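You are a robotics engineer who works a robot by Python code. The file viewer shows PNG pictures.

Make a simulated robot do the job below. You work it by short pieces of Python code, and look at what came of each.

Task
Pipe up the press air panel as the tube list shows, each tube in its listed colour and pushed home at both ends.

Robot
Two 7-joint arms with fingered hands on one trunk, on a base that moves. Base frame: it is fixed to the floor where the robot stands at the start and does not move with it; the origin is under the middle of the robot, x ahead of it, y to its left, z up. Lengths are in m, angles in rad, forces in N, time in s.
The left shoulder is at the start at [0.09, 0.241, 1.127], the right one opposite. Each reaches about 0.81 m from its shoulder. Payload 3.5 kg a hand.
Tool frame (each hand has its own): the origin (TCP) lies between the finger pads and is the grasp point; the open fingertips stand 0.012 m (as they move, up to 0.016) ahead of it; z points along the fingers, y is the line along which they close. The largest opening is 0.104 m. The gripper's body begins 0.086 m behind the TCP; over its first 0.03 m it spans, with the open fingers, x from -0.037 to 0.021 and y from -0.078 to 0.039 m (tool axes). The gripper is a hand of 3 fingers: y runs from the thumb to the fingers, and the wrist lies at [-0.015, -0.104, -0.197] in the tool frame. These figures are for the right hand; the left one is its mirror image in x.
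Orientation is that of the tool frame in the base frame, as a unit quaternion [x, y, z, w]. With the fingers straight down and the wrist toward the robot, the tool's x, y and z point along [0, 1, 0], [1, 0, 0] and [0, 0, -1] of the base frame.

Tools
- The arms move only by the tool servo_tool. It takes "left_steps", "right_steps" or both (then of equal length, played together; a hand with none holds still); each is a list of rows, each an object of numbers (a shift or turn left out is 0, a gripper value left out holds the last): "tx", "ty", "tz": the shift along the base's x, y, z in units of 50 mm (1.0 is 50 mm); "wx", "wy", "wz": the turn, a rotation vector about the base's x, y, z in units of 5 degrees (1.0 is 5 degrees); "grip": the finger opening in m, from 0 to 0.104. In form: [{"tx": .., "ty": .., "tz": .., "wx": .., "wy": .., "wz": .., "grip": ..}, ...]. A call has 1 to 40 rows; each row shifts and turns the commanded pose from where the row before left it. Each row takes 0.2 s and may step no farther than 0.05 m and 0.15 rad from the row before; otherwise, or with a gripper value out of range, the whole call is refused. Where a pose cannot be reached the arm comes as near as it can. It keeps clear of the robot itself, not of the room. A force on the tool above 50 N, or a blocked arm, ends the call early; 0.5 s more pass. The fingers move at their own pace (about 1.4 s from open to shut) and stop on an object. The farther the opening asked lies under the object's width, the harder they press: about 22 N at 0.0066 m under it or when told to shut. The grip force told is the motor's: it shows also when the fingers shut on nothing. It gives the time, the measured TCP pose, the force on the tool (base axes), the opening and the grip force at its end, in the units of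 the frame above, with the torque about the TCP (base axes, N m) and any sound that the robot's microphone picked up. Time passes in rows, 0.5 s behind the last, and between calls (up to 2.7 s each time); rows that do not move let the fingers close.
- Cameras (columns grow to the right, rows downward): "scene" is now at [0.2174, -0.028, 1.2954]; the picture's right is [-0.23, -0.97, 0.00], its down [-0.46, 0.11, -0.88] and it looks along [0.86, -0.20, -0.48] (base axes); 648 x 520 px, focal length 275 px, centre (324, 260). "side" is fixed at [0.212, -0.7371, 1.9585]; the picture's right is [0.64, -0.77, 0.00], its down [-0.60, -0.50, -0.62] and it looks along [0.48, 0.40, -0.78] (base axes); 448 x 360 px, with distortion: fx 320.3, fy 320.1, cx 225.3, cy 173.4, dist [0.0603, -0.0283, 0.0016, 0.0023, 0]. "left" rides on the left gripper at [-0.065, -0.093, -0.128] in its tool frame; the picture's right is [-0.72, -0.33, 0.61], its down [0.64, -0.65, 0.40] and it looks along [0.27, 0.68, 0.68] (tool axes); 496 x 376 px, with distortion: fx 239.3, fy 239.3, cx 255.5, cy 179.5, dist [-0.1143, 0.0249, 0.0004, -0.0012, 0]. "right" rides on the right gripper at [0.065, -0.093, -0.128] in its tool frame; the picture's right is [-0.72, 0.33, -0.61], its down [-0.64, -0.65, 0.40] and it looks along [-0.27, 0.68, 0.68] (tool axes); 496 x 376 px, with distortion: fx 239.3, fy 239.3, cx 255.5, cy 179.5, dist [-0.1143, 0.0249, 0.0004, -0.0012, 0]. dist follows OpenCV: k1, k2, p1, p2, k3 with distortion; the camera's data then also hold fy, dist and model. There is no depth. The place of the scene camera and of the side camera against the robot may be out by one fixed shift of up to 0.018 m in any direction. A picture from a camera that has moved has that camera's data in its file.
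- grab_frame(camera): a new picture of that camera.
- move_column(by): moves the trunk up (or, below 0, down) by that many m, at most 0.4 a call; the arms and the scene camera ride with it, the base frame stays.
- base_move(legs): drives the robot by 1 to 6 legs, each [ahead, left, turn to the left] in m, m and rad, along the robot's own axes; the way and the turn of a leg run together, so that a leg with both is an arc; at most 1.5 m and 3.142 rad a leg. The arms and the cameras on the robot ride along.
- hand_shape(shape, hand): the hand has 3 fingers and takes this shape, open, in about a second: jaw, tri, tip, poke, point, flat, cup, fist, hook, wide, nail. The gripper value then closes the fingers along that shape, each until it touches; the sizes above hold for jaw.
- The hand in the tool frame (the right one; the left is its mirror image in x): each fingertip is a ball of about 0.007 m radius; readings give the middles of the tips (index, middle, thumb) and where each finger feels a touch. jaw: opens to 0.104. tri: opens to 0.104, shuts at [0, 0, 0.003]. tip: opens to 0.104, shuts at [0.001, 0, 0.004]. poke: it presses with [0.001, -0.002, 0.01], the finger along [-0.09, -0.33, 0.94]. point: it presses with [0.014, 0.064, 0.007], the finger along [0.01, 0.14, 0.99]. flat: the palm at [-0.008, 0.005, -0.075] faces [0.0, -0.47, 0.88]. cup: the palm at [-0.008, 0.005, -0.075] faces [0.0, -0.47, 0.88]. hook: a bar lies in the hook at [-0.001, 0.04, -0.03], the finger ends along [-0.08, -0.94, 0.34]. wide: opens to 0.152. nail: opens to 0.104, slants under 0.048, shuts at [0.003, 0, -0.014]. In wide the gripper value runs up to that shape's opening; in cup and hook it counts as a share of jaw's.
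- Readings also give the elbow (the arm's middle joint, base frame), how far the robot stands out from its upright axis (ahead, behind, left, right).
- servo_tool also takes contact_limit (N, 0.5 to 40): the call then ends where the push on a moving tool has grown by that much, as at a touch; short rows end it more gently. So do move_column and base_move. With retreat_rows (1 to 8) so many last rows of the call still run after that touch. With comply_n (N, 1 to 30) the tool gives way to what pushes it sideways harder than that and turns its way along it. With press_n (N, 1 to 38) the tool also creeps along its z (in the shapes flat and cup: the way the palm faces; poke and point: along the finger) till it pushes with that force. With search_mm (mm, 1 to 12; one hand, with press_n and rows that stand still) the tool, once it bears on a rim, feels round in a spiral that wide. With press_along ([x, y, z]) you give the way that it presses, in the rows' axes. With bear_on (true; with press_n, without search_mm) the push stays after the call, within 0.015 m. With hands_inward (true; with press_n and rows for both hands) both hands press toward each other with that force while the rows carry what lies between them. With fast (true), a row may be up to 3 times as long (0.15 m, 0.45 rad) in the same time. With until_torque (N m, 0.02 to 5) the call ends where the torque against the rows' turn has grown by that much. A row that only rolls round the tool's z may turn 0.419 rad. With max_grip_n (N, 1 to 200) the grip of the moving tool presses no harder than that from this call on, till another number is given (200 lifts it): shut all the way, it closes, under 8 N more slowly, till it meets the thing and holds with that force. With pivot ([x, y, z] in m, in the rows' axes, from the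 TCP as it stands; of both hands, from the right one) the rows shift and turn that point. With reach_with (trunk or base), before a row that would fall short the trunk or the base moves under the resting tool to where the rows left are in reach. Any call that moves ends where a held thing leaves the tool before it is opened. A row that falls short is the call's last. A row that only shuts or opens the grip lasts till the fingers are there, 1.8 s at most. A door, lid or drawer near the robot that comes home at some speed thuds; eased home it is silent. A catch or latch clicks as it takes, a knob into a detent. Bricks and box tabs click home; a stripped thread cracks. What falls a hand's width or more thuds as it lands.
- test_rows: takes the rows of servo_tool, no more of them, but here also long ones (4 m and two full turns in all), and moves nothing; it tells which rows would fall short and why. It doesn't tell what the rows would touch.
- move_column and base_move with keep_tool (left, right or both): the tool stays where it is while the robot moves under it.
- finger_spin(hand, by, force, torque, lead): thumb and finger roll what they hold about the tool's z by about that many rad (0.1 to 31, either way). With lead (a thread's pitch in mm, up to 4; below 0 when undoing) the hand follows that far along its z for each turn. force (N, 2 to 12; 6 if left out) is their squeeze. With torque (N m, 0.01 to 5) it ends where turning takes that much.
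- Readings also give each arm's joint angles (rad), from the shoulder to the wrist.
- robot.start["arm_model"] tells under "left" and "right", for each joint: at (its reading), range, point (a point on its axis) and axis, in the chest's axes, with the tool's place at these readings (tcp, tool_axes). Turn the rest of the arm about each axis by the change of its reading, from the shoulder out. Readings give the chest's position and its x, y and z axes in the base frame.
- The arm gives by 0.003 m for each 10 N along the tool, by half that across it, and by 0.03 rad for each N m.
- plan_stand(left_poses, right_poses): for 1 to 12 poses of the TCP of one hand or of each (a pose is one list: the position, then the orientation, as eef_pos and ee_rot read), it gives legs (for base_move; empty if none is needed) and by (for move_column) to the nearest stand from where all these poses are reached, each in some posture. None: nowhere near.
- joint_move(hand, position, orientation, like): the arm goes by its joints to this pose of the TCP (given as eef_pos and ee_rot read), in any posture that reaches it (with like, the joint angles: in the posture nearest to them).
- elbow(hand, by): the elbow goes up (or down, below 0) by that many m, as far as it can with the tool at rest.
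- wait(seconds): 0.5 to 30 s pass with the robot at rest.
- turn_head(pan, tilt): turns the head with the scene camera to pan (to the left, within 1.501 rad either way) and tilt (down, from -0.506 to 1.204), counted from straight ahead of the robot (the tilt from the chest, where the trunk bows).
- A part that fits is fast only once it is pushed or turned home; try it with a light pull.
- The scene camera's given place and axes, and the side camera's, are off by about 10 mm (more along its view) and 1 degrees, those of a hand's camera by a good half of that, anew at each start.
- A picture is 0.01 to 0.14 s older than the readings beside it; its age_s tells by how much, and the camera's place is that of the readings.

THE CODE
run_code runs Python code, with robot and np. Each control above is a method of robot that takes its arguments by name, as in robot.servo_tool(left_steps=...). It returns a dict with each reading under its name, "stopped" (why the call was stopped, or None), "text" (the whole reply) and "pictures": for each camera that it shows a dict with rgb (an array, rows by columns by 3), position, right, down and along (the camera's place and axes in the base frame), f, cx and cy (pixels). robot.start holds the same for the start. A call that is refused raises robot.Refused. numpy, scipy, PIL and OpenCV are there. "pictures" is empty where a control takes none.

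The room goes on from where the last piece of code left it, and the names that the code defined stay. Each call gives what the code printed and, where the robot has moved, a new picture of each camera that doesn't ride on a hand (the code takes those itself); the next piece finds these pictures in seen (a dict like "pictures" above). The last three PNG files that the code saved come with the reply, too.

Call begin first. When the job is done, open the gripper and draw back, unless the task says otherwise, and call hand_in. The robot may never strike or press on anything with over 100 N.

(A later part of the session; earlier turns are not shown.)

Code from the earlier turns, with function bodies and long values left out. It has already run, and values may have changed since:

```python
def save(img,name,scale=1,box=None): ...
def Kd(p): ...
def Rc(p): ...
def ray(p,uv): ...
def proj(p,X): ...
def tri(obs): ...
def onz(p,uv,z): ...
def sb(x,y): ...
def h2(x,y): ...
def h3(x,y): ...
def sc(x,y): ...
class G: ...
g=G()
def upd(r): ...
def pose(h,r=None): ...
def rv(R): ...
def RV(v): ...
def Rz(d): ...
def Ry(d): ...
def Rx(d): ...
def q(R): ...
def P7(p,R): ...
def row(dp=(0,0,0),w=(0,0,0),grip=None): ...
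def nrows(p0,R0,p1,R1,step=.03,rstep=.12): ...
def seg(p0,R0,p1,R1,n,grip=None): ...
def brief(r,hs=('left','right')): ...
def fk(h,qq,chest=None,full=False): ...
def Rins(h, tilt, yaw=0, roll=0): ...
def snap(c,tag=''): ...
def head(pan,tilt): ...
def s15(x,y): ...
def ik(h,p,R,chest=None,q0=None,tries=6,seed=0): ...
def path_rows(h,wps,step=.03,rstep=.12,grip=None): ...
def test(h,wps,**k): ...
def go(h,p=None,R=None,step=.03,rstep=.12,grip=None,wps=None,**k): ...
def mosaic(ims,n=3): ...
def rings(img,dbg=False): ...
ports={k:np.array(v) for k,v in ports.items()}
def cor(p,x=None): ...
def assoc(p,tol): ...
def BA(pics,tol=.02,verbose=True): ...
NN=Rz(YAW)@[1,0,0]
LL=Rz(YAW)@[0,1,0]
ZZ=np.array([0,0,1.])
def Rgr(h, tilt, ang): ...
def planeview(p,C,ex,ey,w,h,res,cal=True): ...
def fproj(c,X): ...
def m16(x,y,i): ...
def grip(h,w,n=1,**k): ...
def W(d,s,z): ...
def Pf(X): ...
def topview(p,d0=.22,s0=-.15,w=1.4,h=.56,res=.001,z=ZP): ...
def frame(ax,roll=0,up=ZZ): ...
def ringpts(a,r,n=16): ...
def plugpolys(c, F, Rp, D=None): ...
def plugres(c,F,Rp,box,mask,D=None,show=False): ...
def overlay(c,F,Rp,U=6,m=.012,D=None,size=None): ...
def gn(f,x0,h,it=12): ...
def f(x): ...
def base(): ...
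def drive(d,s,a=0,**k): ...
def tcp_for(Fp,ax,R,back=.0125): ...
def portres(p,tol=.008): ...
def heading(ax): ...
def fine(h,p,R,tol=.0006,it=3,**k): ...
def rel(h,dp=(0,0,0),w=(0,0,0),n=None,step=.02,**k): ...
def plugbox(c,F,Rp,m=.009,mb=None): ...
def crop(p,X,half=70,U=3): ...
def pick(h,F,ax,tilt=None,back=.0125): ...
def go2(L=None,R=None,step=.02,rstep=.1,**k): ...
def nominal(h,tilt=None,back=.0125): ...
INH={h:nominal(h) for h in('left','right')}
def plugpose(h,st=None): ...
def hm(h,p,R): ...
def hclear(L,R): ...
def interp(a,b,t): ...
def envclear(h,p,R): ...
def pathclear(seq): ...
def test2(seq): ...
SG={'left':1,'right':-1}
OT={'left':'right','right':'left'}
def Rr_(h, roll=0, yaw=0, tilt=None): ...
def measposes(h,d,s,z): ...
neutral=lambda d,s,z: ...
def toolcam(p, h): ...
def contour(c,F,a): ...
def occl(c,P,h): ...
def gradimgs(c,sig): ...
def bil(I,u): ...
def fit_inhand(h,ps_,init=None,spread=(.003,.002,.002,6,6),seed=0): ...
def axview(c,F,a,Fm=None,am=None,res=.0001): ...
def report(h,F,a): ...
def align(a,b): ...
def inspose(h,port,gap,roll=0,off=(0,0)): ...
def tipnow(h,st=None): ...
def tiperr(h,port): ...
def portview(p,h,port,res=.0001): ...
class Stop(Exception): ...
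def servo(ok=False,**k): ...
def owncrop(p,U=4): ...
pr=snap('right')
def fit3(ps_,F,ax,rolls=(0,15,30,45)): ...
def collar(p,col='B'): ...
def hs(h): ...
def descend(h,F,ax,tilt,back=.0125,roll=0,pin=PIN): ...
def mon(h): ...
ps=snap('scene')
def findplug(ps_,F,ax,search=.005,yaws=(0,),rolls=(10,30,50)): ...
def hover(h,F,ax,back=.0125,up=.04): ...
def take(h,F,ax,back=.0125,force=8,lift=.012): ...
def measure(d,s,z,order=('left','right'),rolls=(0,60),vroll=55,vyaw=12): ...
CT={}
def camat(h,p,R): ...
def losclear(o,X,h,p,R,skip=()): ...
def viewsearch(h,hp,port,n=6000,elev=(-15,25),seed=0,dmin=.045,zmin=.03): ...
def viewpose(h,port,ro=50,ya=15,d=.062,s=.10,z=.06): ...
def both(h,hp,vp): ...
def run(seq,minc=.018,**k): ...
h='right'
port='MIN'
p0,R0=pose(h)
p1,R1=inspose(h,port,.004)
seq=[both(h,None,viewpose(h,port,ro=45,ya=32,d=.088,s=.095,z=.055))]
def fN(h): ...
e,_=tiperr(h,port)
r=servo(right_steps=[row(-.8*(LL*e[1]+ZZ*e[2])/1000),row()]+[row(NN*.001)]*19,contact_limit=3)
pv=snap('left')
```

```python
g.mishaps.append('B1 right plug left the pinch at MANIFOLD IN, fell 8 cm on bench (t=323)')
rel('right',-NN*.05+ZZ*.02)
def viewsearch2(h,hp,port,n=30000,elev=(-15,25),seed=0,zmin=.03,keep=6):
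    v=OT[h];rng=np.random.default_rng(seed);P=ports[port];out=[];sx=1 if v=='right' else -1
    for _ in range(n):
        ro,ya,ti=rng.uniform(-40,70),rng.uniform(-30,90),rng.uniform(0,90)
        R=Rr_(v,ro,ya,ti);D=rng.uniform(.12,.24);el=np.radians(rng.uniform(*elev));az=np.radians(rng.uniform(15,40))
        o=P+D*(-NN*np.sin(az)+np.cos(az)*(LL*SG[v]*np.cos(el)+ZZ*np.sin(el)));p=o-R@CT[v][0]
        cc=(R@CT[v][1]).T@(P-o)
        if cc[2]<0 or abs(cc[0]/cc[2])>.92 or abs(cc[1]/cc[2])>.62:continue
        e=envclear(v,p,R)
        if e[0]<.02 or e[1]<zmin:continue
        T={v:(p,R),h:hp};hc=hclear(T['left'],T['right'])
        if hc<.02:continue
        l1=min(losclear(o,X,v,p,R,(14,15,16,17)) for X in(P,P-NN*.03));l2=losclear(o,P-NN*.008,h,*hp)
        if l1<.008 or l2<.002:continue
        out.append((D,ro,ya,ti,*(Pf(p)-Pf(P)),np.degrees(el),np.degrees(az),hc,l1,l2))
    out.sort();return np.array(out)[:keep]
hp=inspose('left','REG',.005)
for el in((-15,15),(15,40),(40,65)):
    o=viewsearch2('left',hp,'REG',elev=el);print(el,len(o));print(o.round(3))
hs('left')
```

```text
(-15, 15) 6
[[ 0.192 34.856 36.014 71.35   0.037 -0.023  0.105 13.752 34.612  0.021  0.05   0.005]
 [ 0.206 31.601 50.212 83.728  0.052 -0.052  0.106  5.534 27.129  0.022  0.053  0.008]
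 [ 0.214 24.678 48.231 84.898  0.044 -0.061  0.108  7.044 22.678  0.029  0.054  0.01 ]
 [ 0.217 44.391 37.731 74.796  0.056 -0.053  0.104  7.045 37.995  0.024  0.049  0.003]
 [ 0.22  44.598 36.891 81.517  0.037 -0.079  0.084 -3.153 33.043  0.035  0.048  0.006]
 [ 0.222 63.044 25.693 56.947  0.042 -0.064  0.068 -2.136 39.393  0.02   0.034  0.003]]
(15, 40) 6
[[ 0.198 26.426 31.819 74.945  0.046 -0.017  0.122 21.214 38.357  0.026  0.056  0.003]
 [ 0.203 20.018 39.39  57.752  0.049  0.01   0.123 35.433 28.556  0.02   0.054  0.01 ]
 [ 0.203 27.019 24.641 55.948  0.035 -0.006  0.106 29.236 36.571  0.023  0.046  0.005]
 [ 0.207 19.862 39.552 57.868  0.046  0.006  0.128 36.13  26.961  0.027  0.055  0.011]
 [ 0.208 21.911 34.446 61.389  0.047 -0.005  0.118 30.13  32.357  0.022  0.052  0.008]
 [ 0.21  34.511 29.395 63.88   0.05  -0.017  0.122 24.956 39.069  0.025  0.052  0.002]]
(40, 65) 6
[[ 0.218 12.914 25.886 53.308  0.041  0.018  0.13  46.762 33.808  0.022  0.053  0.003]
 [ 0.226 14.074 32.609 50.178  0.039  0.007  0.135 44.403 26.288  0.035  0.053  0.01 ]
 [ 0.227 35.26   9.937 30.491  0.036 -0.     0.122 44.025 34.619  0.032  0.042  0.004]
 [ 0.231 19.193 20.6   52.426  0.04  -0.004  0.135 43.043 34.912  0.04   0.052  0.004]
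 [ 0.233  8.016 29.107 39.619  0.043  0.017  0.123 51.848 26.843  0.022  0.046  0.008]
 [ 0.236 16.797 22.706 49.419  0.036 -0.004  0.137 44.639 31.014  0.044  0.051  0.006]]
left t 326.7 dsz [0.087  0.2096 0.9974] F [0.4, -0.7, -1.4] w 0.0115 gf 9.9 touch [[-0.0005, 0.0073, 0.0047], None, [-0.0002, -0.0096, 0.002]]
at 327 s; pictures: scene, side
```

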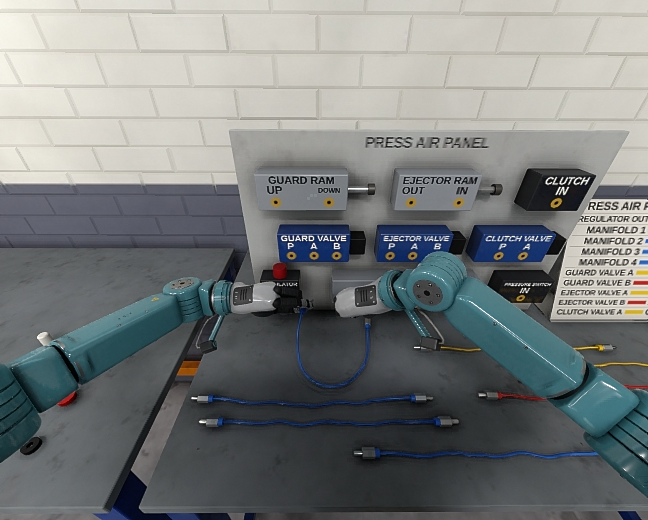

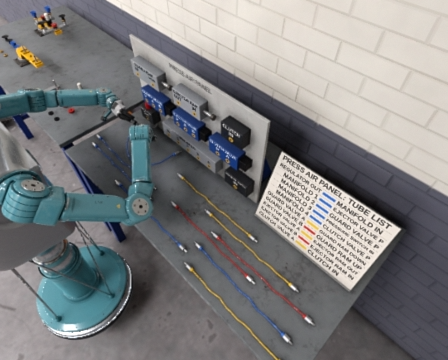

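```python
run([(None,(W(.10,.10,1.03),Rr_('right',40,10)))]);run([((W(.16,.23,1.03),Rr_('left',50,0)),None)])
im=measure(.10,.17,1.04,order=('left',),rolls=(60,0));save(im,'a.png')
h='left';port='REG';hs(h)
def viewpose(h,port,ro=35,ya=42,ti=80,d=.055,s=.065,z=.10):
    v=OT[h];return ports[port]-NN*d+LL*SG[v]*s+ZZ*z,Rr_(v,ro,ya,ti)
seq=[both(h,(W(.15,.27,.96),Rr_(h,0)),None),both(h,inspose(h,port,.015),viewpose(h,port,s=.11)),both(h,inspose(h,port,.015),viewpose(h,port))]
print(pathclear(seq),test2(seq));run(seq,step=.025,rstep=.13)
p0,R0=pose(h);p1,R1=inspose(h,port,.004);servo(left_steps=seg(p0,R0,p1,R1,3)+[row()],contact_limit=3);print(tiperr(h,port));hs(h)
ims=[];pv=snap('right');mon(h);print(portres(pv))
save(np.hstack([pv['rgb'],g.pics[-1]['rgb']]),'b.png',1.6);save(portview(pv,h,port),'c.png',1.4)
```

```text
left tip vs nominal (fwd,left,up) mm [ 2.8  0.2 -2.3] yaw -1.0 pitch up -1.8
left t 333.8 dsz [0.1961 0.1778 1.0466] F [-0.2, 0.6, -0.3] w 0.0105 gf 9.8 touch [[-0.0012, 0.007, 0.0039], None, [-0.0018, -0.0088, 0.0028]]
[[0.066 0.088 0.086 0.172]
 [0.063 0.035 0.059 0.145]
 [0.03  0.035 0.059 0.116]] every row is in reach
left  (7 rows)
(array([4.2, 0.2, 0.2]), array([-0.3,  0.2]))
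left t 339.2 dsz [0.0352 0.2713 0.9468] F [-0.3, -0.1, -0.2] w 0.0129 gf 9.6 touch [[-0.0002, 0.0076, 0.0046], None, [-0.0022, -0.008, 0.0024]]
  t 339.2 collar [270.78 216.25] gf 9.6 w 0.0129 [[-0.0002, 0.0076, 0.0046], None, [-0.0022, -0.008, 0.0024]]
(3, array([0.3, 0.5]), array([0.4, 0.3]))
at 339 s; pictures: scene, side, a.png, b.png, c.png
```

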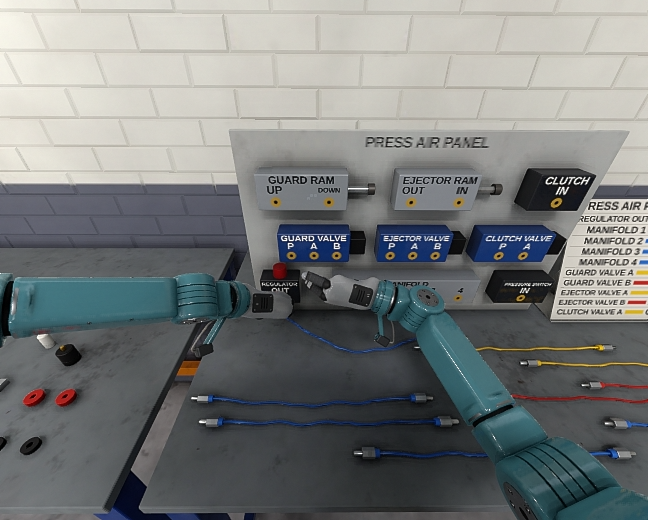

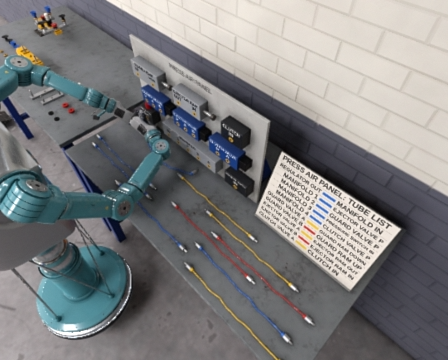

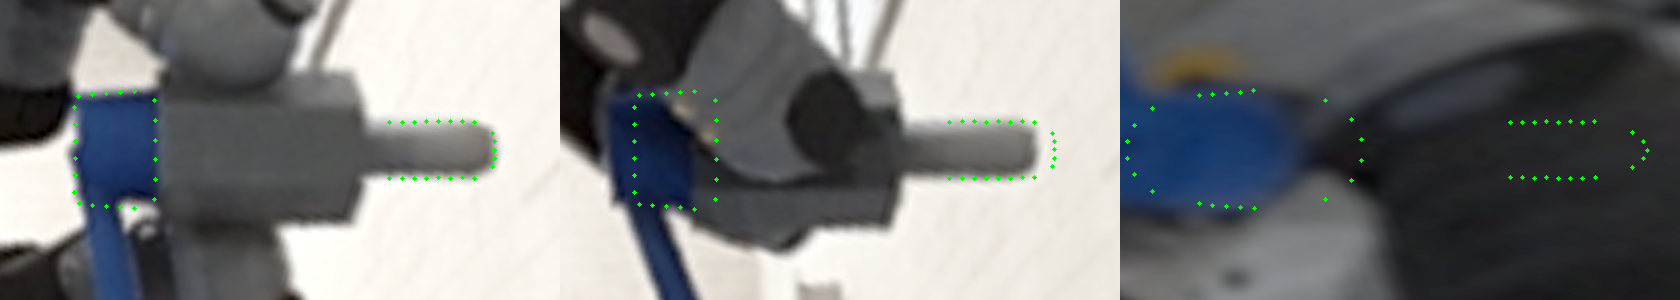

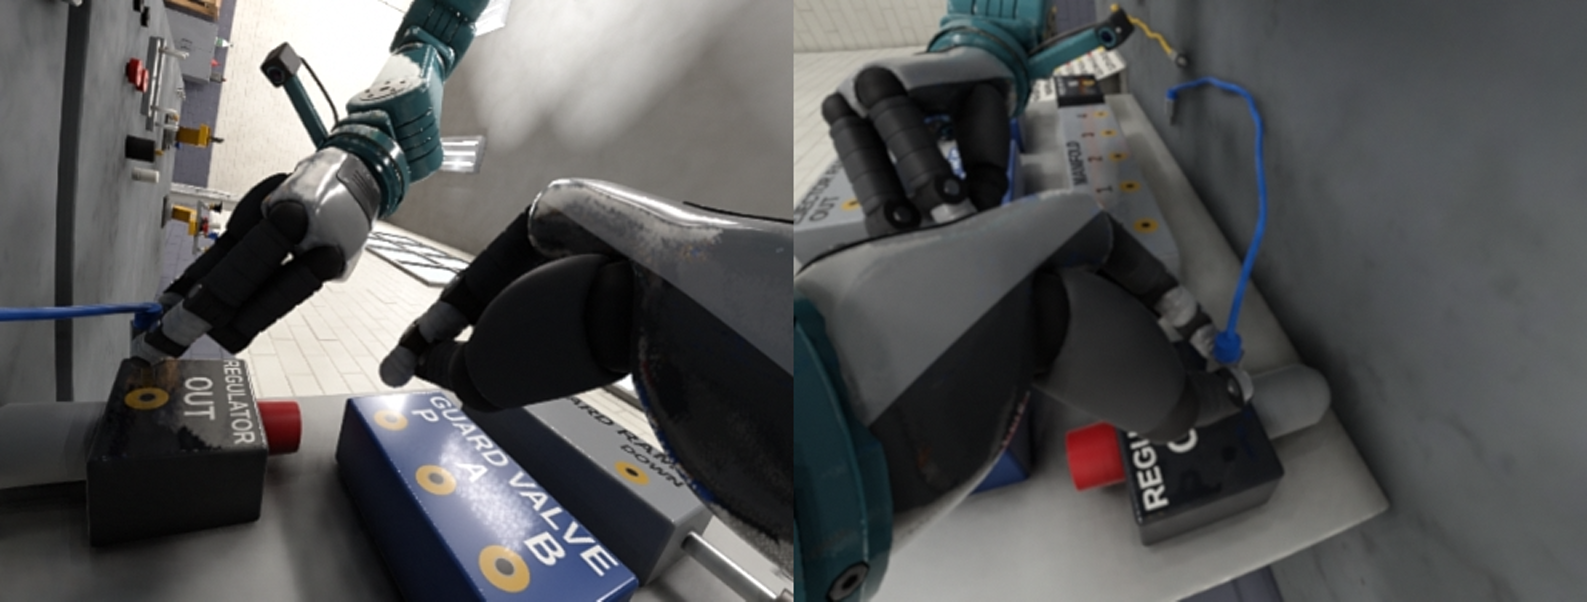

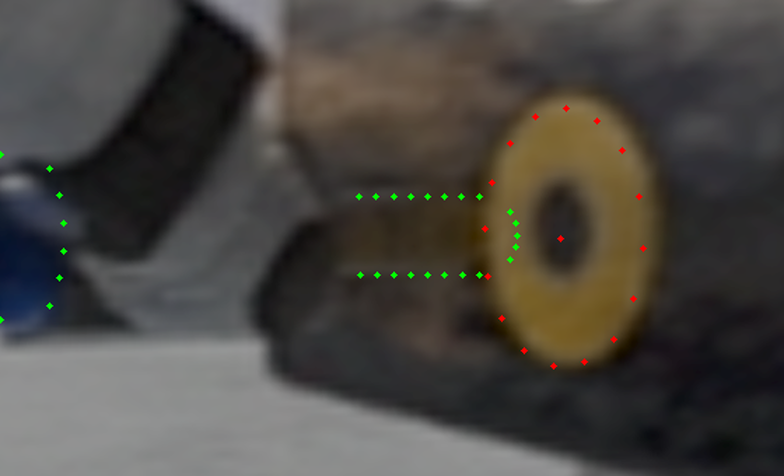

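```python
def stepin(h,port,n,lim=2.5,ds=.001,first=None,view=True):
    out=[]
    for i in range(n):
        rows=([row(first)] if (i==0 and first is not None) else [])+[row(NN*ds),row(),row(),row()]
        r=servo(**{h+'_steps':rows});f=fN(h);e,_=tiperr(h,port)
        print(i,'tip',e,'F(back,left,up)',f,'w',r[h+'_gripper_width'],'gf',r[h+'_grip_force'],r.get(h+'_touch'))
        if view:out.append(portview(snap(OT[h]),h,port,.0001))
        if f[0]>lim or r.get(h+'_touch') is None:break
    return out
o=stepin(h,port,9,1.5,first=ZZ*.0007);save(mosaic(o,3),'a.png')
```

```text
0 tip [ 2.8  0.7 -0.6] F(back,left,up) [-0.6  0.5 -0.3] w 0.013 gf 9.5 [[-0.0012, 0.0083, 0.0042], None, [-0.0025, -0.0085, 0.0029]]
1 tip [ 0.5 -0.2 -0.4] F(back,left,up) [-0.  -0.3 -0.5] w 0.0136 gf 9.8 [[-0.0008, 0.0079, 0.0038], None, [-0.0001, -0.0086, 0.002]]
2 tip [0.4 0.  0.2] F(back,left,up) [0.1 0.  0.2] w 0.0136 gf 9.7 [[-0.001, 0.009, 0.0042], None, [-0.0007, -0.0069, 0.0025]]
3 tip [-1.5  0.6 -0.5] F(back,left,up) [ 0.1 -0.2 -0. ] w 0.0136 gf 9.4 [[-0.0008, 0.0077, 0.0036], None, [-0.0014, -0.0092, 0.0013]]
4 tip [-1.7 -0.  -0.1] F(back,left,up) [ 0.2 -0.3 -0.4] w 0.0136 gf 10.0 [[-0.0007, 0.0078, 0.0032], None, [-0.0008, -0.0078, 0.0017]]
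5 tip [-2.   0.2 -1.1] F(back,left,up) [ 0.  -0.  -0.5] w 0.0124 gf 10.0 [[-0.001, 0.0077, 0.0037], None, [-0.0006, -0.0082, 0.0021]]
6 tip [-3.9  0.4  1. ] F(back,left,up) [ 0.2  0.3 -0. ] w 0.013 gf 9.5 [[-0.0008, 0.0074, 0.0039], None, [0.0001, -0.0079, 0.002]]
7 tip [-4.8  0.8 -0.7] F(back,left,up) [ 1.2  0.1 -0.6] w 0.013 gf 10.2 [[-0.0011, 0.0079, 0.0041], None, [-0.0006, -0.0082, 0.0024]]
8 tip [-5.3  0.8 -0.5] F(back,left,up) [ 2.   0.1 -0.5] w 0.013 gf 10.0 [[-0.0012, 0.008, 0.0037], None, [0.0001, -0.008, 0.0031]]
at 348 s; pictures: scene, side, a.png
```

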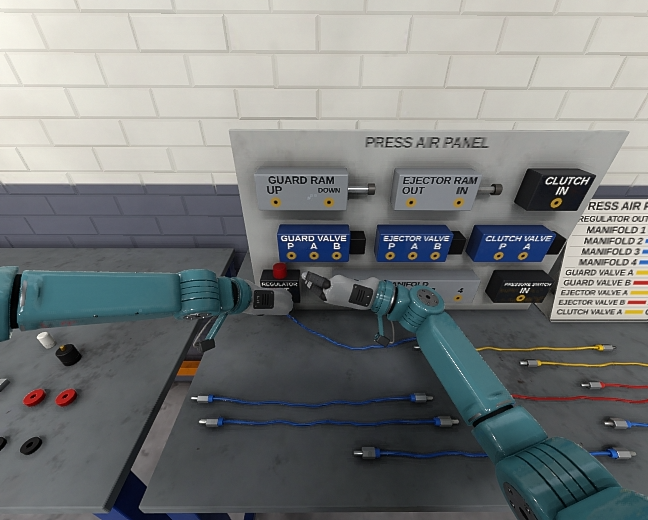

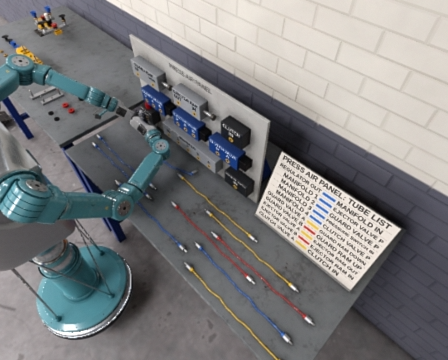

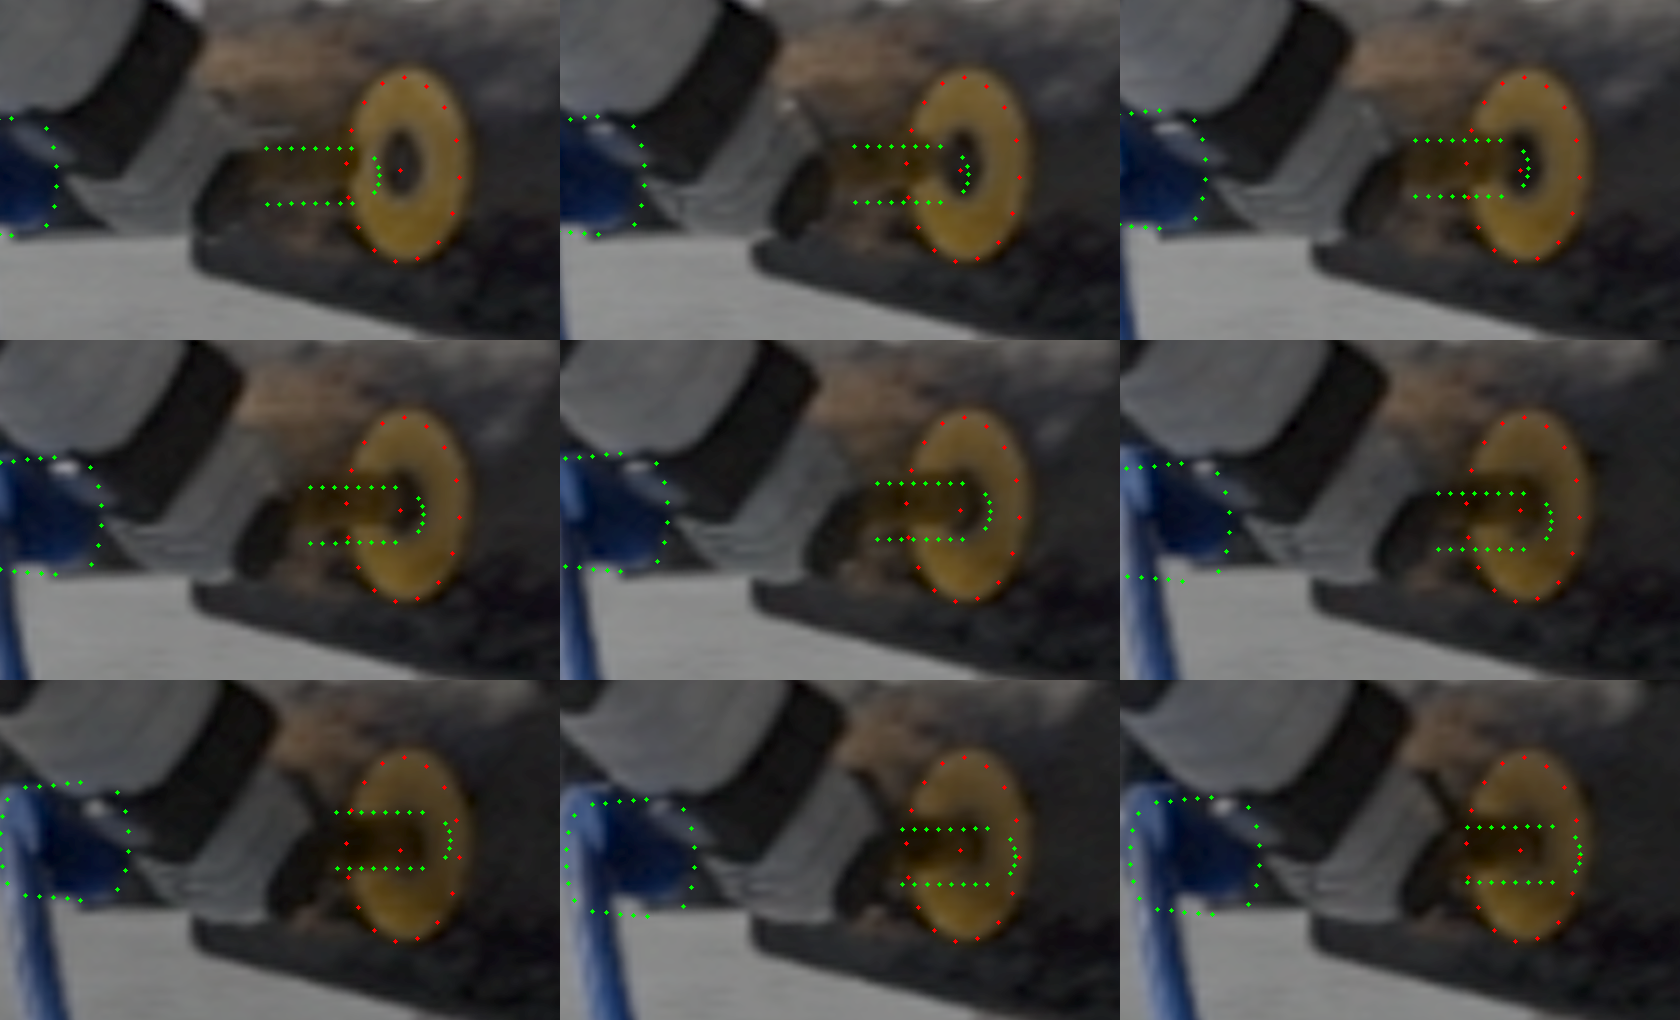

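```python
o=stepin(h,port,6,6.5);save(mosaic(o,3),'a.png')
```

```text
0 tip [-5.8  1.5  0.7] F(back,left,up) [ 1.9 -0.6 -0.5] w 0.0102 gf 13.3 [[-0.0009, 0.0077, 0.0039], None, [-0.0009, -0.0078, 0.0016]]
1 tip [-6.3 -0.3 -1.3] F(back,left,up) [ 2.1 -0.4  0.2] w 0.0101 gf 22.1 [[-0.0007, 0.0082, 0.0039], None, [-0.0012, -0.0076, 0.0018]]
2 tip [-6.6 -0.2 -1. ] F(back,left,up) [ 4.  -1.7 -0.2] w 0.0101 gf 22.0 [[-0.0002, 0.0078, 0.0037], None, [-0.0011, -0.0075, 0.0025]]
3 tip [-9.  -1.3  0.3] F(back,left,up) [ 3.1 -1.3 -0.6] w 0.0101 gf 22.6 [[-0.0013, 0.0076, 0.0041], None, [-0.0025, -0.0084, 0.0021]]
4 tip [-8.5 -1.3  0.2] F(back,left,up) [ 2.9 -1.4 -0.5] w 0.0102 gf 22.0 [[-0.0017, 0.0076, 0.0041], None, [-0.0018, -0.0079, 0.0019]]
5 tip [-8.9 -1.3 -0.1] F(back,left,up) [ 4.7 -1.3 -0.3] w 0.0098 gf 22.2 [[-0.0011, 0.0077, 0.004], None, [-0.002, -0.0083, 0.0028]]
at 354 s; pictures: scene, side, a.png
```

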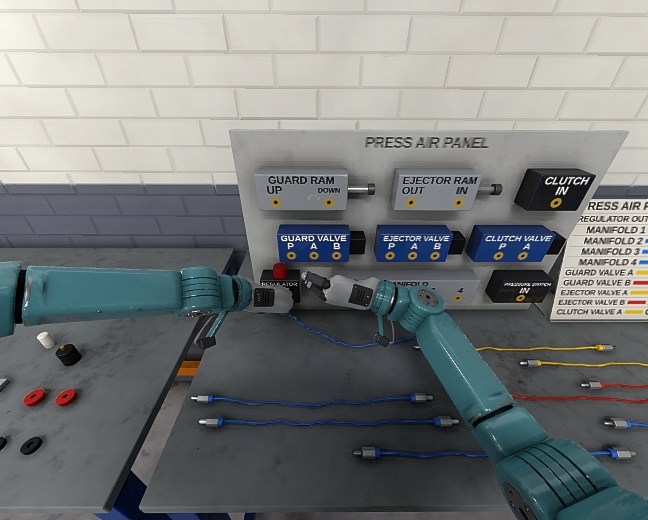

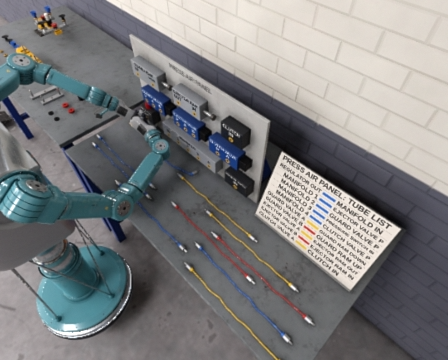

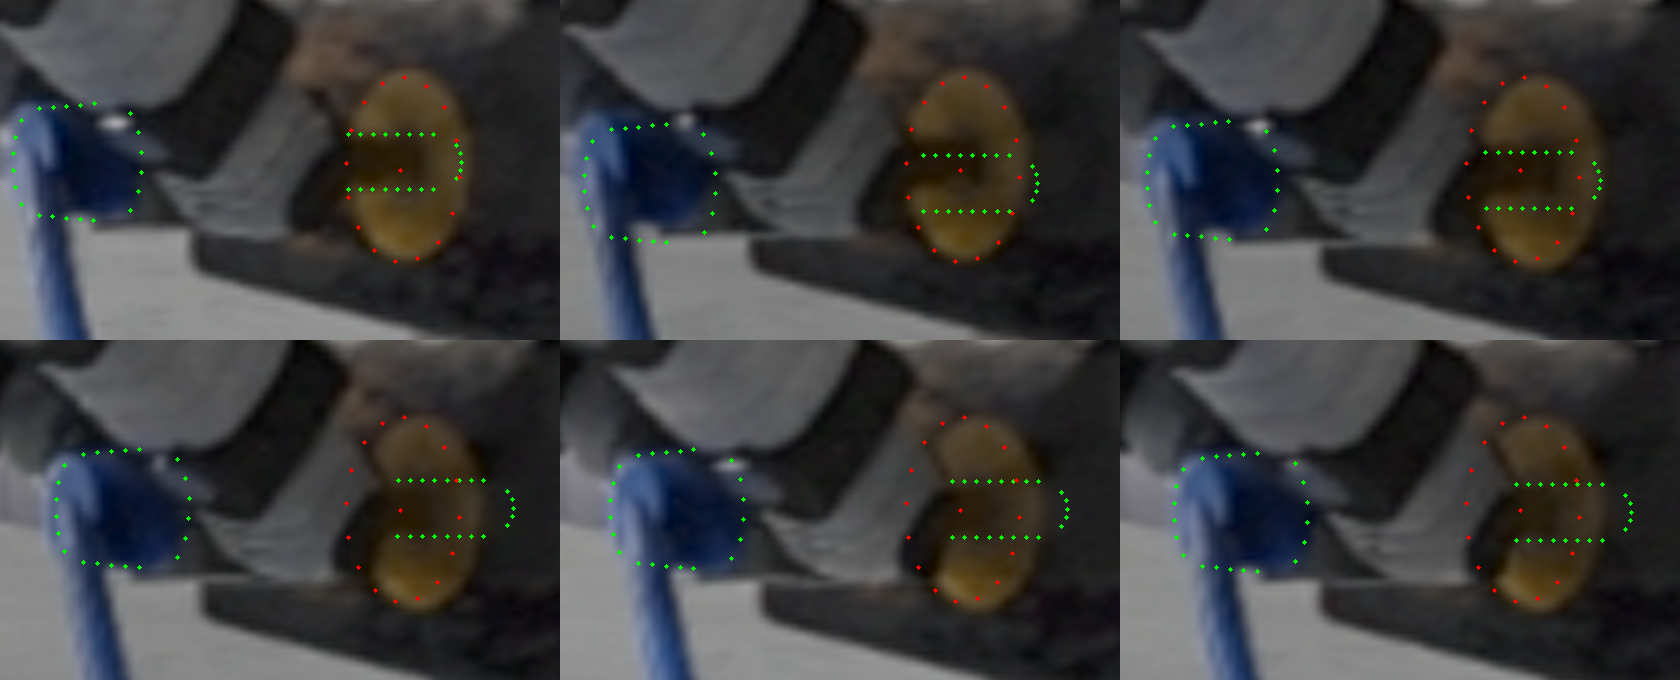

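```python
o=stepin(h,port,9,13,first=-LL*.0004);save(mosaic(o,3),'a.png')
```

```text
0 tip [-10.3   0.4   1.1] F(back,left,up) [ 5.4 -0.5 -0.5] w 0.0098 gf 22.2 [[-0.0012, 0.0076, 0.0036], None, [-0.0008, -0.0077, 0.0031]]
1 tip [-10.3   0.4   0.5] F(back,left,up) [ 6.6 -0.5 -0. ] w 0.0098 gf 22.5 [[-0.001, 0.0078, 0.0047], None, [-0.0012, -0.0078, 0.0022]]
2 tip [-11.7   0.1   0.4] F(back,left,up) [ 8.4  0.2 -0.6] w 0.0098 gf 21.7 [[-0.0011, 0.0081, 0.0041], None, [-0.0002, -0.0075, 0.0034]]
3 tip [-12.1   0.2   0.2] F(back,left,up) [ 9.4 -0.1  0.1] w 0.0097 gf 22.7 [[-0.0011, 0.0065, 0.0041], None, [-0.0013, -0.0075, 0.0023]]
4 tip [-12.4   0.3   0.4] F(back,left,up) [10.4 -0.4  0.2] w 0.0097 gf 22.0 [[-0.0008, 0.0088, 0.0035], None, [-0.0008, -0.008, 0.0026]]
5 tip [-12.8   0.    0.5] F(back,left,up) [11.5  1.  -0.1] w 0.0097 gf 21.8 [[-0.0011, 0.0077, 0.0044], None, [-0.0007, -0.0078, 0.0026]]
6 tip [-12.2  -0.3   1.7] F(back,left,up) [13.3  1.9  1.1] w 0.0098 gf 21.9 [[-0.0005, 0.0064, 0.0041], None, [-0.0017, -0.0084, 0.0025]]
at 361 s; pictures: scene, side, a.png
```

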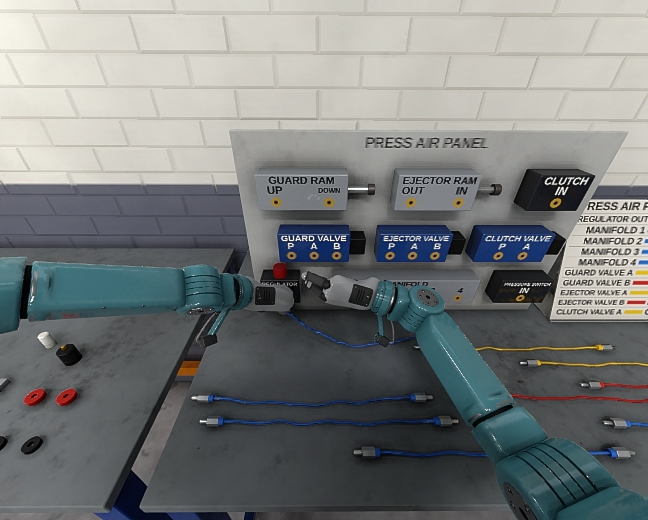

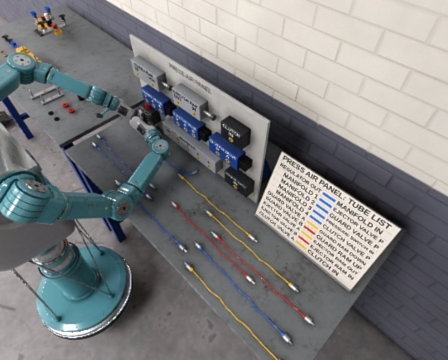

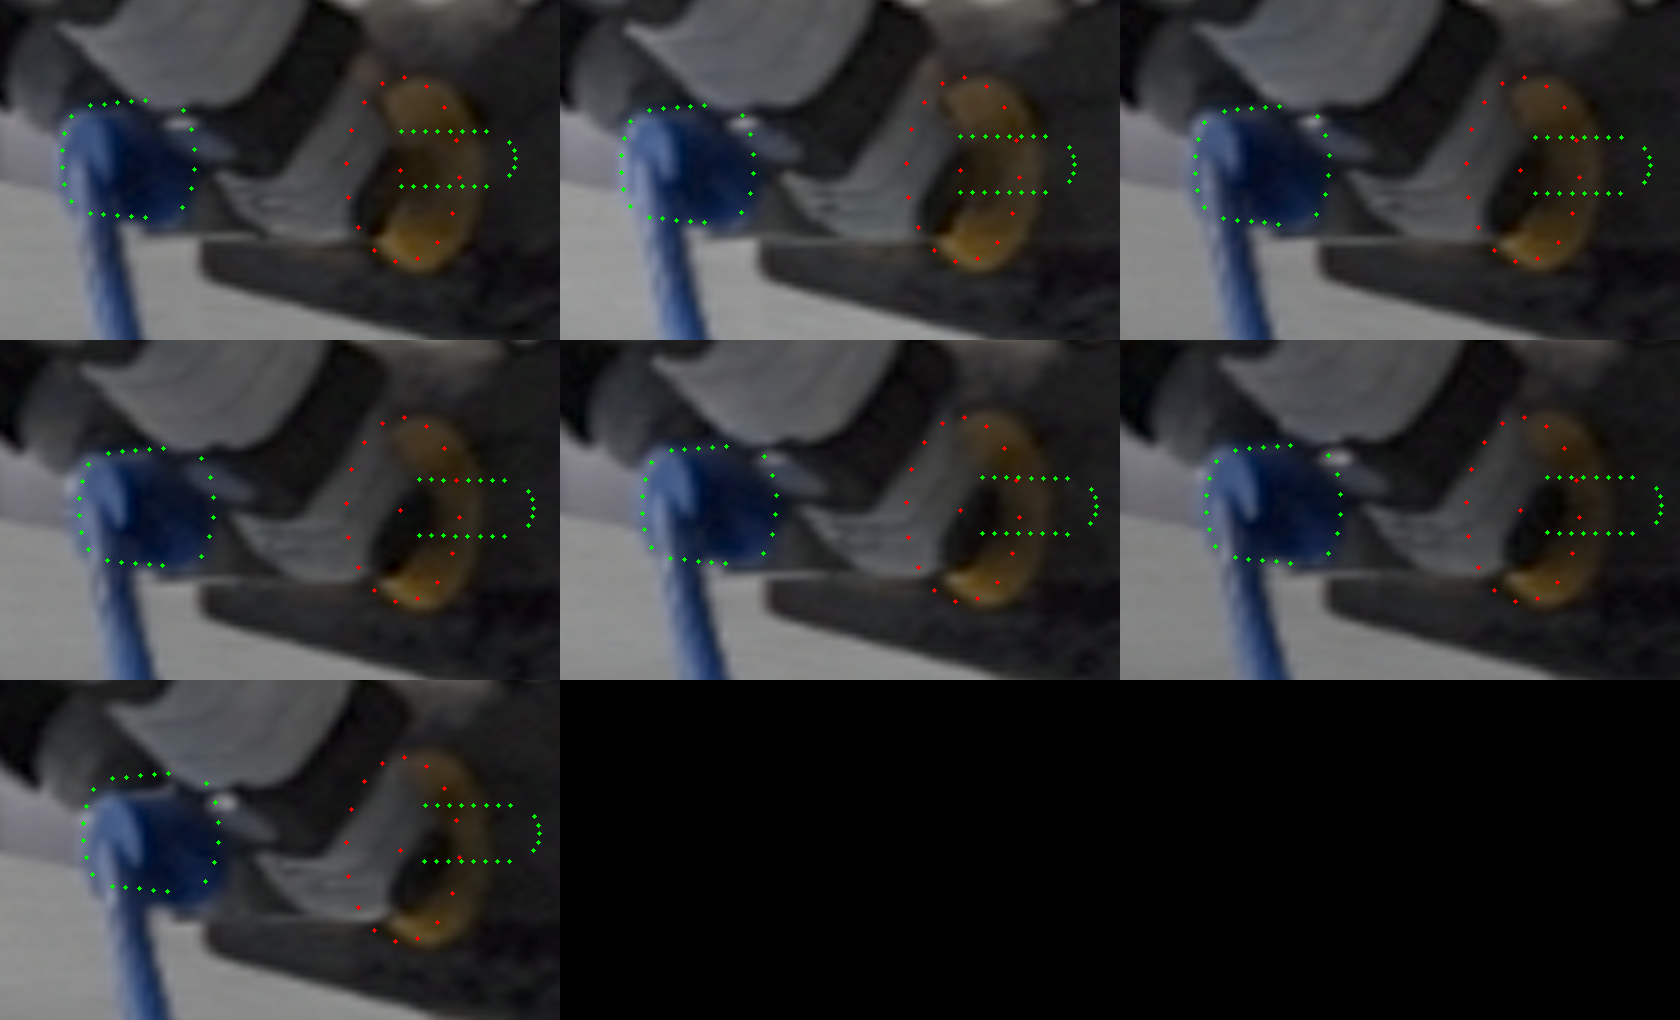

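```python
o=stepin(h,port,9,21);save(mosaic(o,3),'a.png')
```

```text
SOUND: heard: snap
0 tip [-15.6  -0.2  -1.2] F(back,left,up) [8.4 0.1 0.3] w 0.0102 gf 22.4 [[-0.002, 0.0068, 0.0039], None, [-0.0014, -0.0081, 0.0015]]
1 tip [-15.9  -0.2  -1.5] F(back,left,up) [ 9.   0.1 -0.4] w 0.0102 gf 22.1 [[-0.0023, 0.0065, 0.0034], None, [-0.0012, -0.0081, 0.0024]]
2 tip [-16.2  -1.   -1. ] F(back,left,up) [11.2  1.   0.1] w 0.0105 gf 22.1 [[-0.0014, 0.0075, 0.0046], None, [-0.0006, -0.0087, 0.002]]
3 tip [-16.3  -0.9  -1.1] F(back,left,up) [11.9  0.6  0.7] w 0.0105 gf 22.4 [[-0.0019, 0.0065, 0.0031], None, [-0.0013, -0.0087, 0.0018]]
4 tip [-16.6  -1.2  -1.1] F(back,left,up) [14.4  2.   1.1] w 0.0107 gf 22.2 [[-0.0012, 0.0065, 0.004], None, [-0.0004, -0.0095, 0.002]]
5 tip [-17.7   0.4   0.6] F(back,left,up) [16.   0.7  0.1] w 0.0107 gf 21.8 [[-0.0014, 0.0069, 0.0044], None, [-0.0007, -0.0089, 0.0023]]
6 tip [-18.7   0.3   0.3] F(back,left,up) [17.9  2.1  2.2] w 0.0103 gf 22.1 [[-0.0018, 0.0065, 0.0045], None, [-0.0021, -0.0096, 0.0031]]
7 tip [-19.4  -0.8   1.5] F(back,left,up) [17.6  2.4  2.8] w 0.0102 gf 22.2 [[-0.0018, 0.0052, 0.0043], None, [-0.0033, -0.0094, 0.0026]]
8 tip [-19.5  -0.9   1.6] F(back,left,up) [19.1  1.6  1.6] w 0.0102 gf 22.1 [[-0.0023, 0.0065, 0.0045], None, [-0.0031, -0.0087, 0.0022]]
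at 369 s; pictures: scene, side, a.png
```

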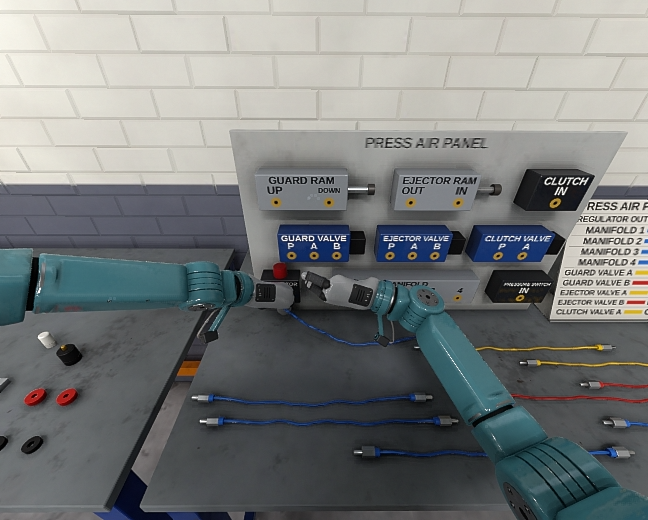

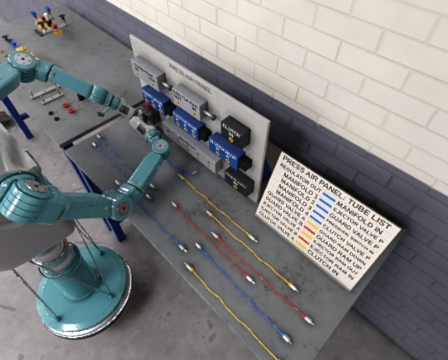

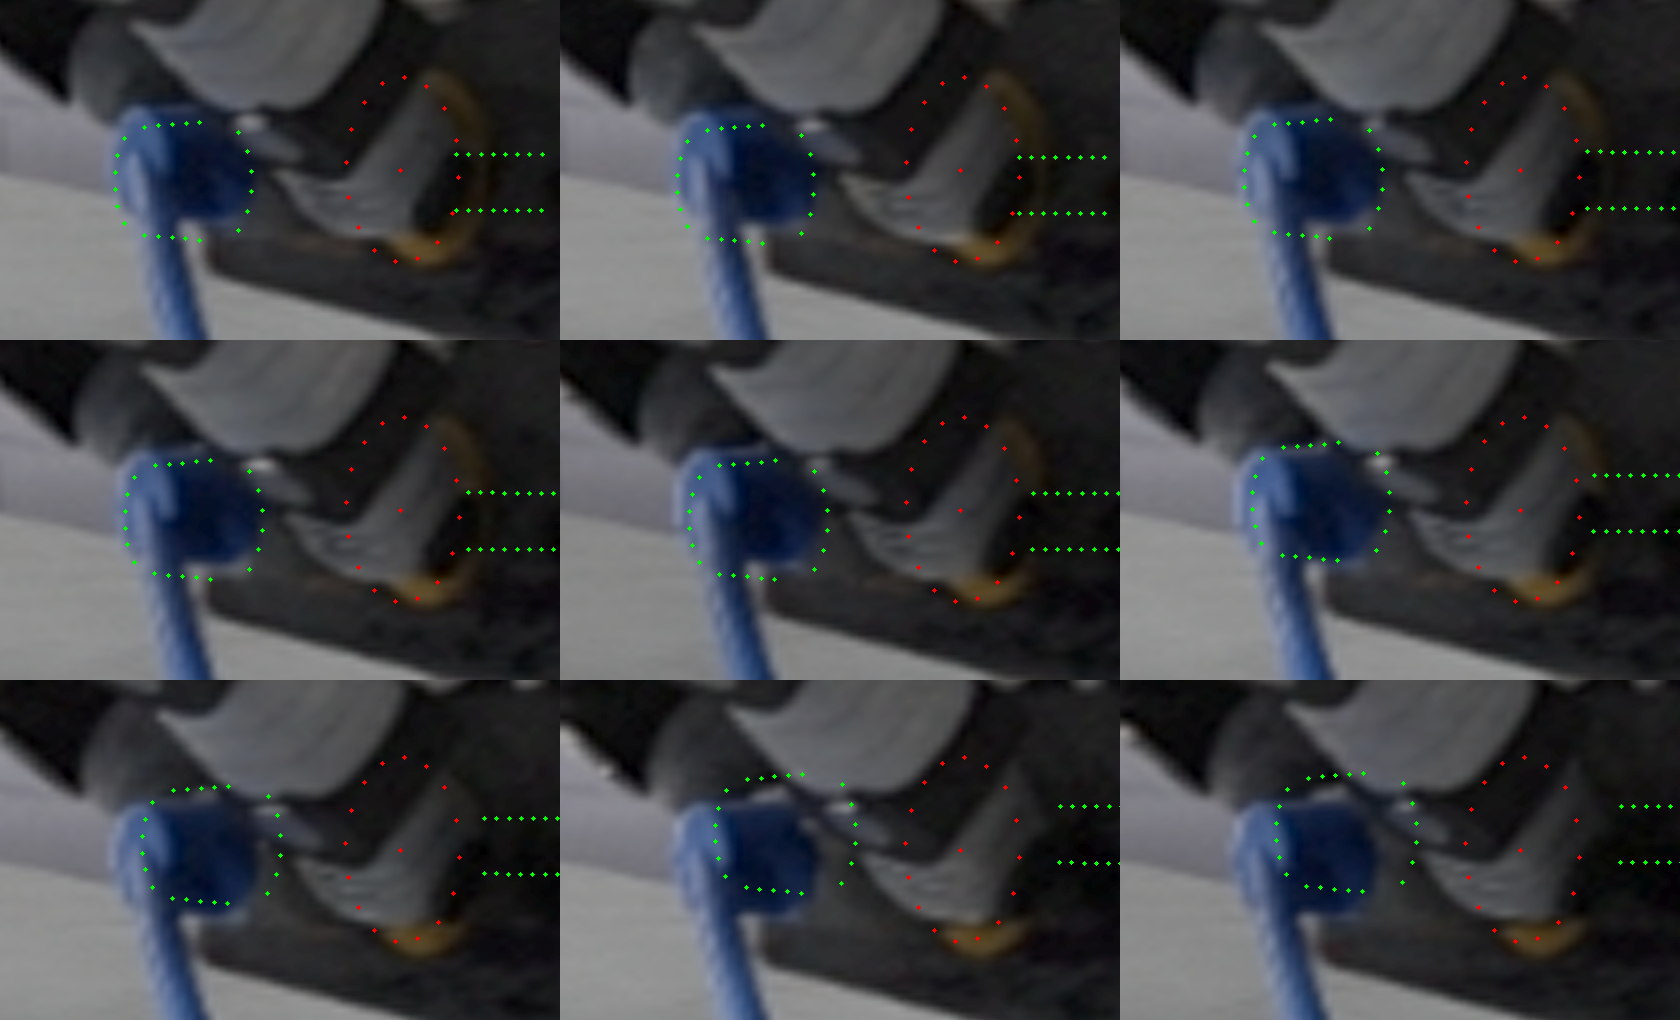

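```python
def pulltest(h,port,lim=3.5,first=0):
    if first: servo(**{h+'_steps':[row(-NN*first/3)]*3+[row()]*3});print('eased',tiperr(h,port)[0],fN(h))
    for i in range(8):
        servo(**{h+'_steps':[row(-NN*.0012)]+[row()]*3});f=fN(h);print('pull',tiperr(h,port)[0],f)
        if f[0]<-lim:break
    return f[0]<-lim
print(pulltest(h,port,first=.008))
a=portview(snap('right'),h,port)
servo(left_steps=[row(NN*.002),row(grip=.03),row()]);hs(h)
rel(h,-NN*.035+ZZ*.045);pv=snap('right');b=portview(pv,h,port);save(np.hstack([a,b]),'a.png');save(pv['rgb'],'b.png',1.6)
```

```text
eased [-18.2   0.5   1.6] [ 4.6 -0.1  0.2]
pull [-17.8   0.9   1.5] [ 1.6 -1.3  0.7]
pull [-17.6  -0.3   0.6] [-1.9 -0.9  2.2]
pull [-17.1   0.1   0.1] [-4.  -1.4  2.1]
True
left t 374.8 dsz [0.0139 0.2719 0.9455] F [-0.25, -0.07, -0.36] w 0.031 gf 0.0 touch None
at 376 s; pictures: scene, side, a.png, b.png
```

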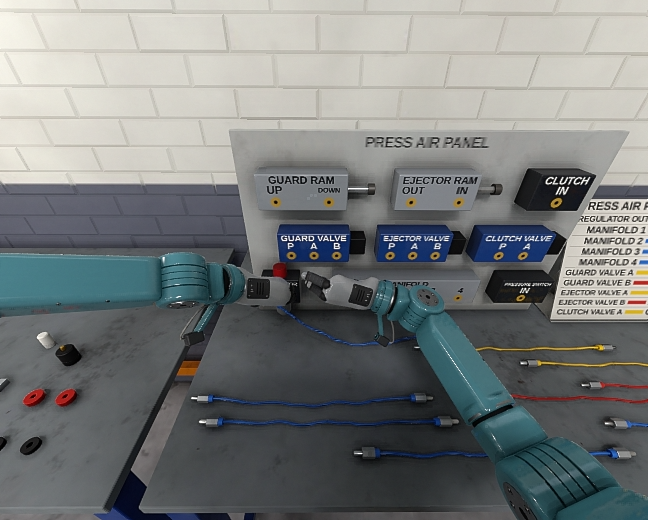

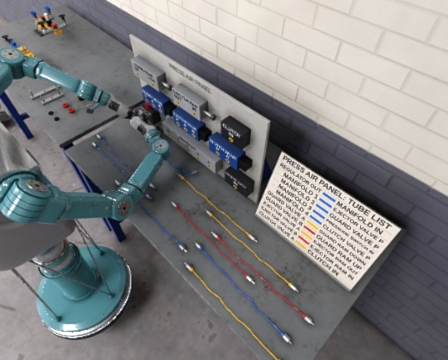

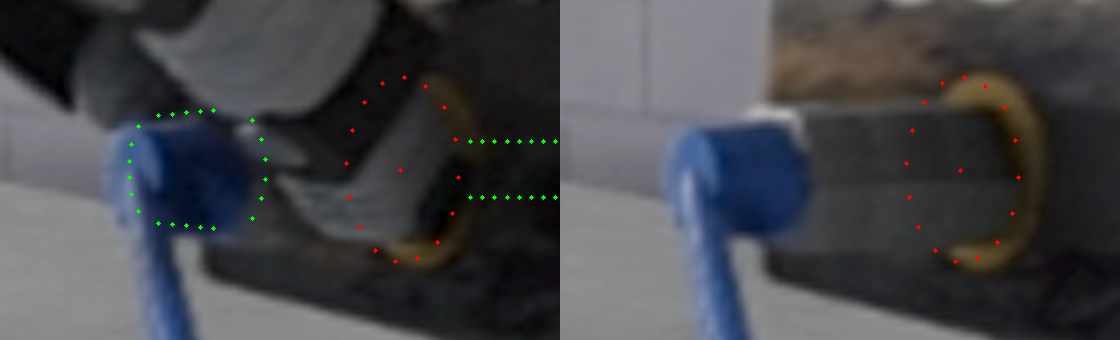

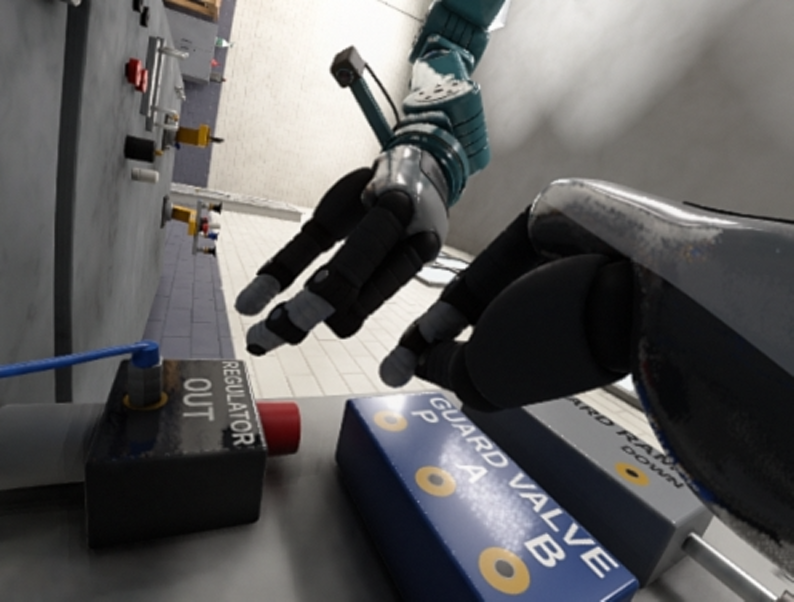

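```python
g.done={'REG':'B1'}
run([((W(.12,.33,1.05),Rr_('left',10)),(W(.12,.12,1.08),Rr_('right',30,25,60))),((W(.16,.36,1.08),Rr_('left',10)),(W(.12,-.05,1.05),Rr_('right',0,0)))],step=.03,rstep=.13)
grip('right',.03,max_grip_n=200)
ps=snap('scene');pr=snap('right');save(topview(ps,.08,.05,.29,.2,.0003),'a.png');save(pr['rgb'],'b.png',1.6)
```

```text
Traceback (most recent call last):
  File "code56", line 3, in <module>
    run([((W(.12,.33,1.05),Rr_('left',10)),(W(.12,.12,1.08),Rr_('right',30,25,60))),((W(.16,.36,1.08),Rr_('left',10)),(W(.12,-.05,1.05),Rr_('right',0,0)))],step=.03,rstep=.13)
    ~~~^^^^^^^^^^^^^^^^^^^^^^^^^^^^^^^^^^^^^^^^^^^^^^^^^^^^^^^^^^^^^^^^^^^^^^^^^^^^^^^^^^^^^^^^^^^^^^^^^^^^^^^^^^^^^^^^^^^^^^^^^^^^^^^^^^^^^^^^^^^^^^^^^^^^^^^^^^^^^^^^^^^^^^^^
  File "code46", line 7, in run
    if pc[:,0].min()<minc or pc[:,1].min()<.012 or pc[:,2].min()<.004 or pc[:,3].max()>.36: raise Stop('path not clear\n%s'%pc)
                                                                                            ^^^^^^^^^^^^^^^^^^^^^^^^^^^^^^^^^^^
Stop: path not clear
[[0.007 0.038 0.058 0.212]
 [0.153 0.105 0.146 0.413]]
at 376 s; pictures: none, as the robot has not moved
```

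```python
def holding(h): return g.st[h+'_grip_force']>1.5 and .006<g.st[h+'_gripper_width']<.018
def run(seq,minc=.018,**k):
    pc=pathclear(seq);c0=hclear(pose('left'),pose('right'));e0=np.min([envclear(h,*pose(h)) for h in SG],0)
    if pc[:,0].min()<min(minc,c0-.0015) or pc[:,1].min()<min(.012,e0[0]-.0015) or pc[:,2].min()<min(.004,e0[1]-.001) or (holding('left') and holding('right') and pc[:,3].max()>.37): raise Stop('path not clear\n%s'%pc)
    for s_ in seq:go2(*s_,**k)
run([((W(.12,.33,1.05),Rr_('left',10)),(W(.12,.12,1.08),Rr_('right',30,25,60))),((W(.16,.36,1.08),Rr_('left',10)),(W(.12,-.08,1.05),Rr_('right',0,0)))],step=.03,rstep=.13)
grip('right',.03,max_grip_n=200)
ps=snap('scene');pr=snap('right');save(topview(ps,.08,.05,.29,.2,.0003),'a.png');save(pr['rgb'],'b.png',1.6)
```

```text
at 380 s; pictures: scene, side, a.png, b.png
```

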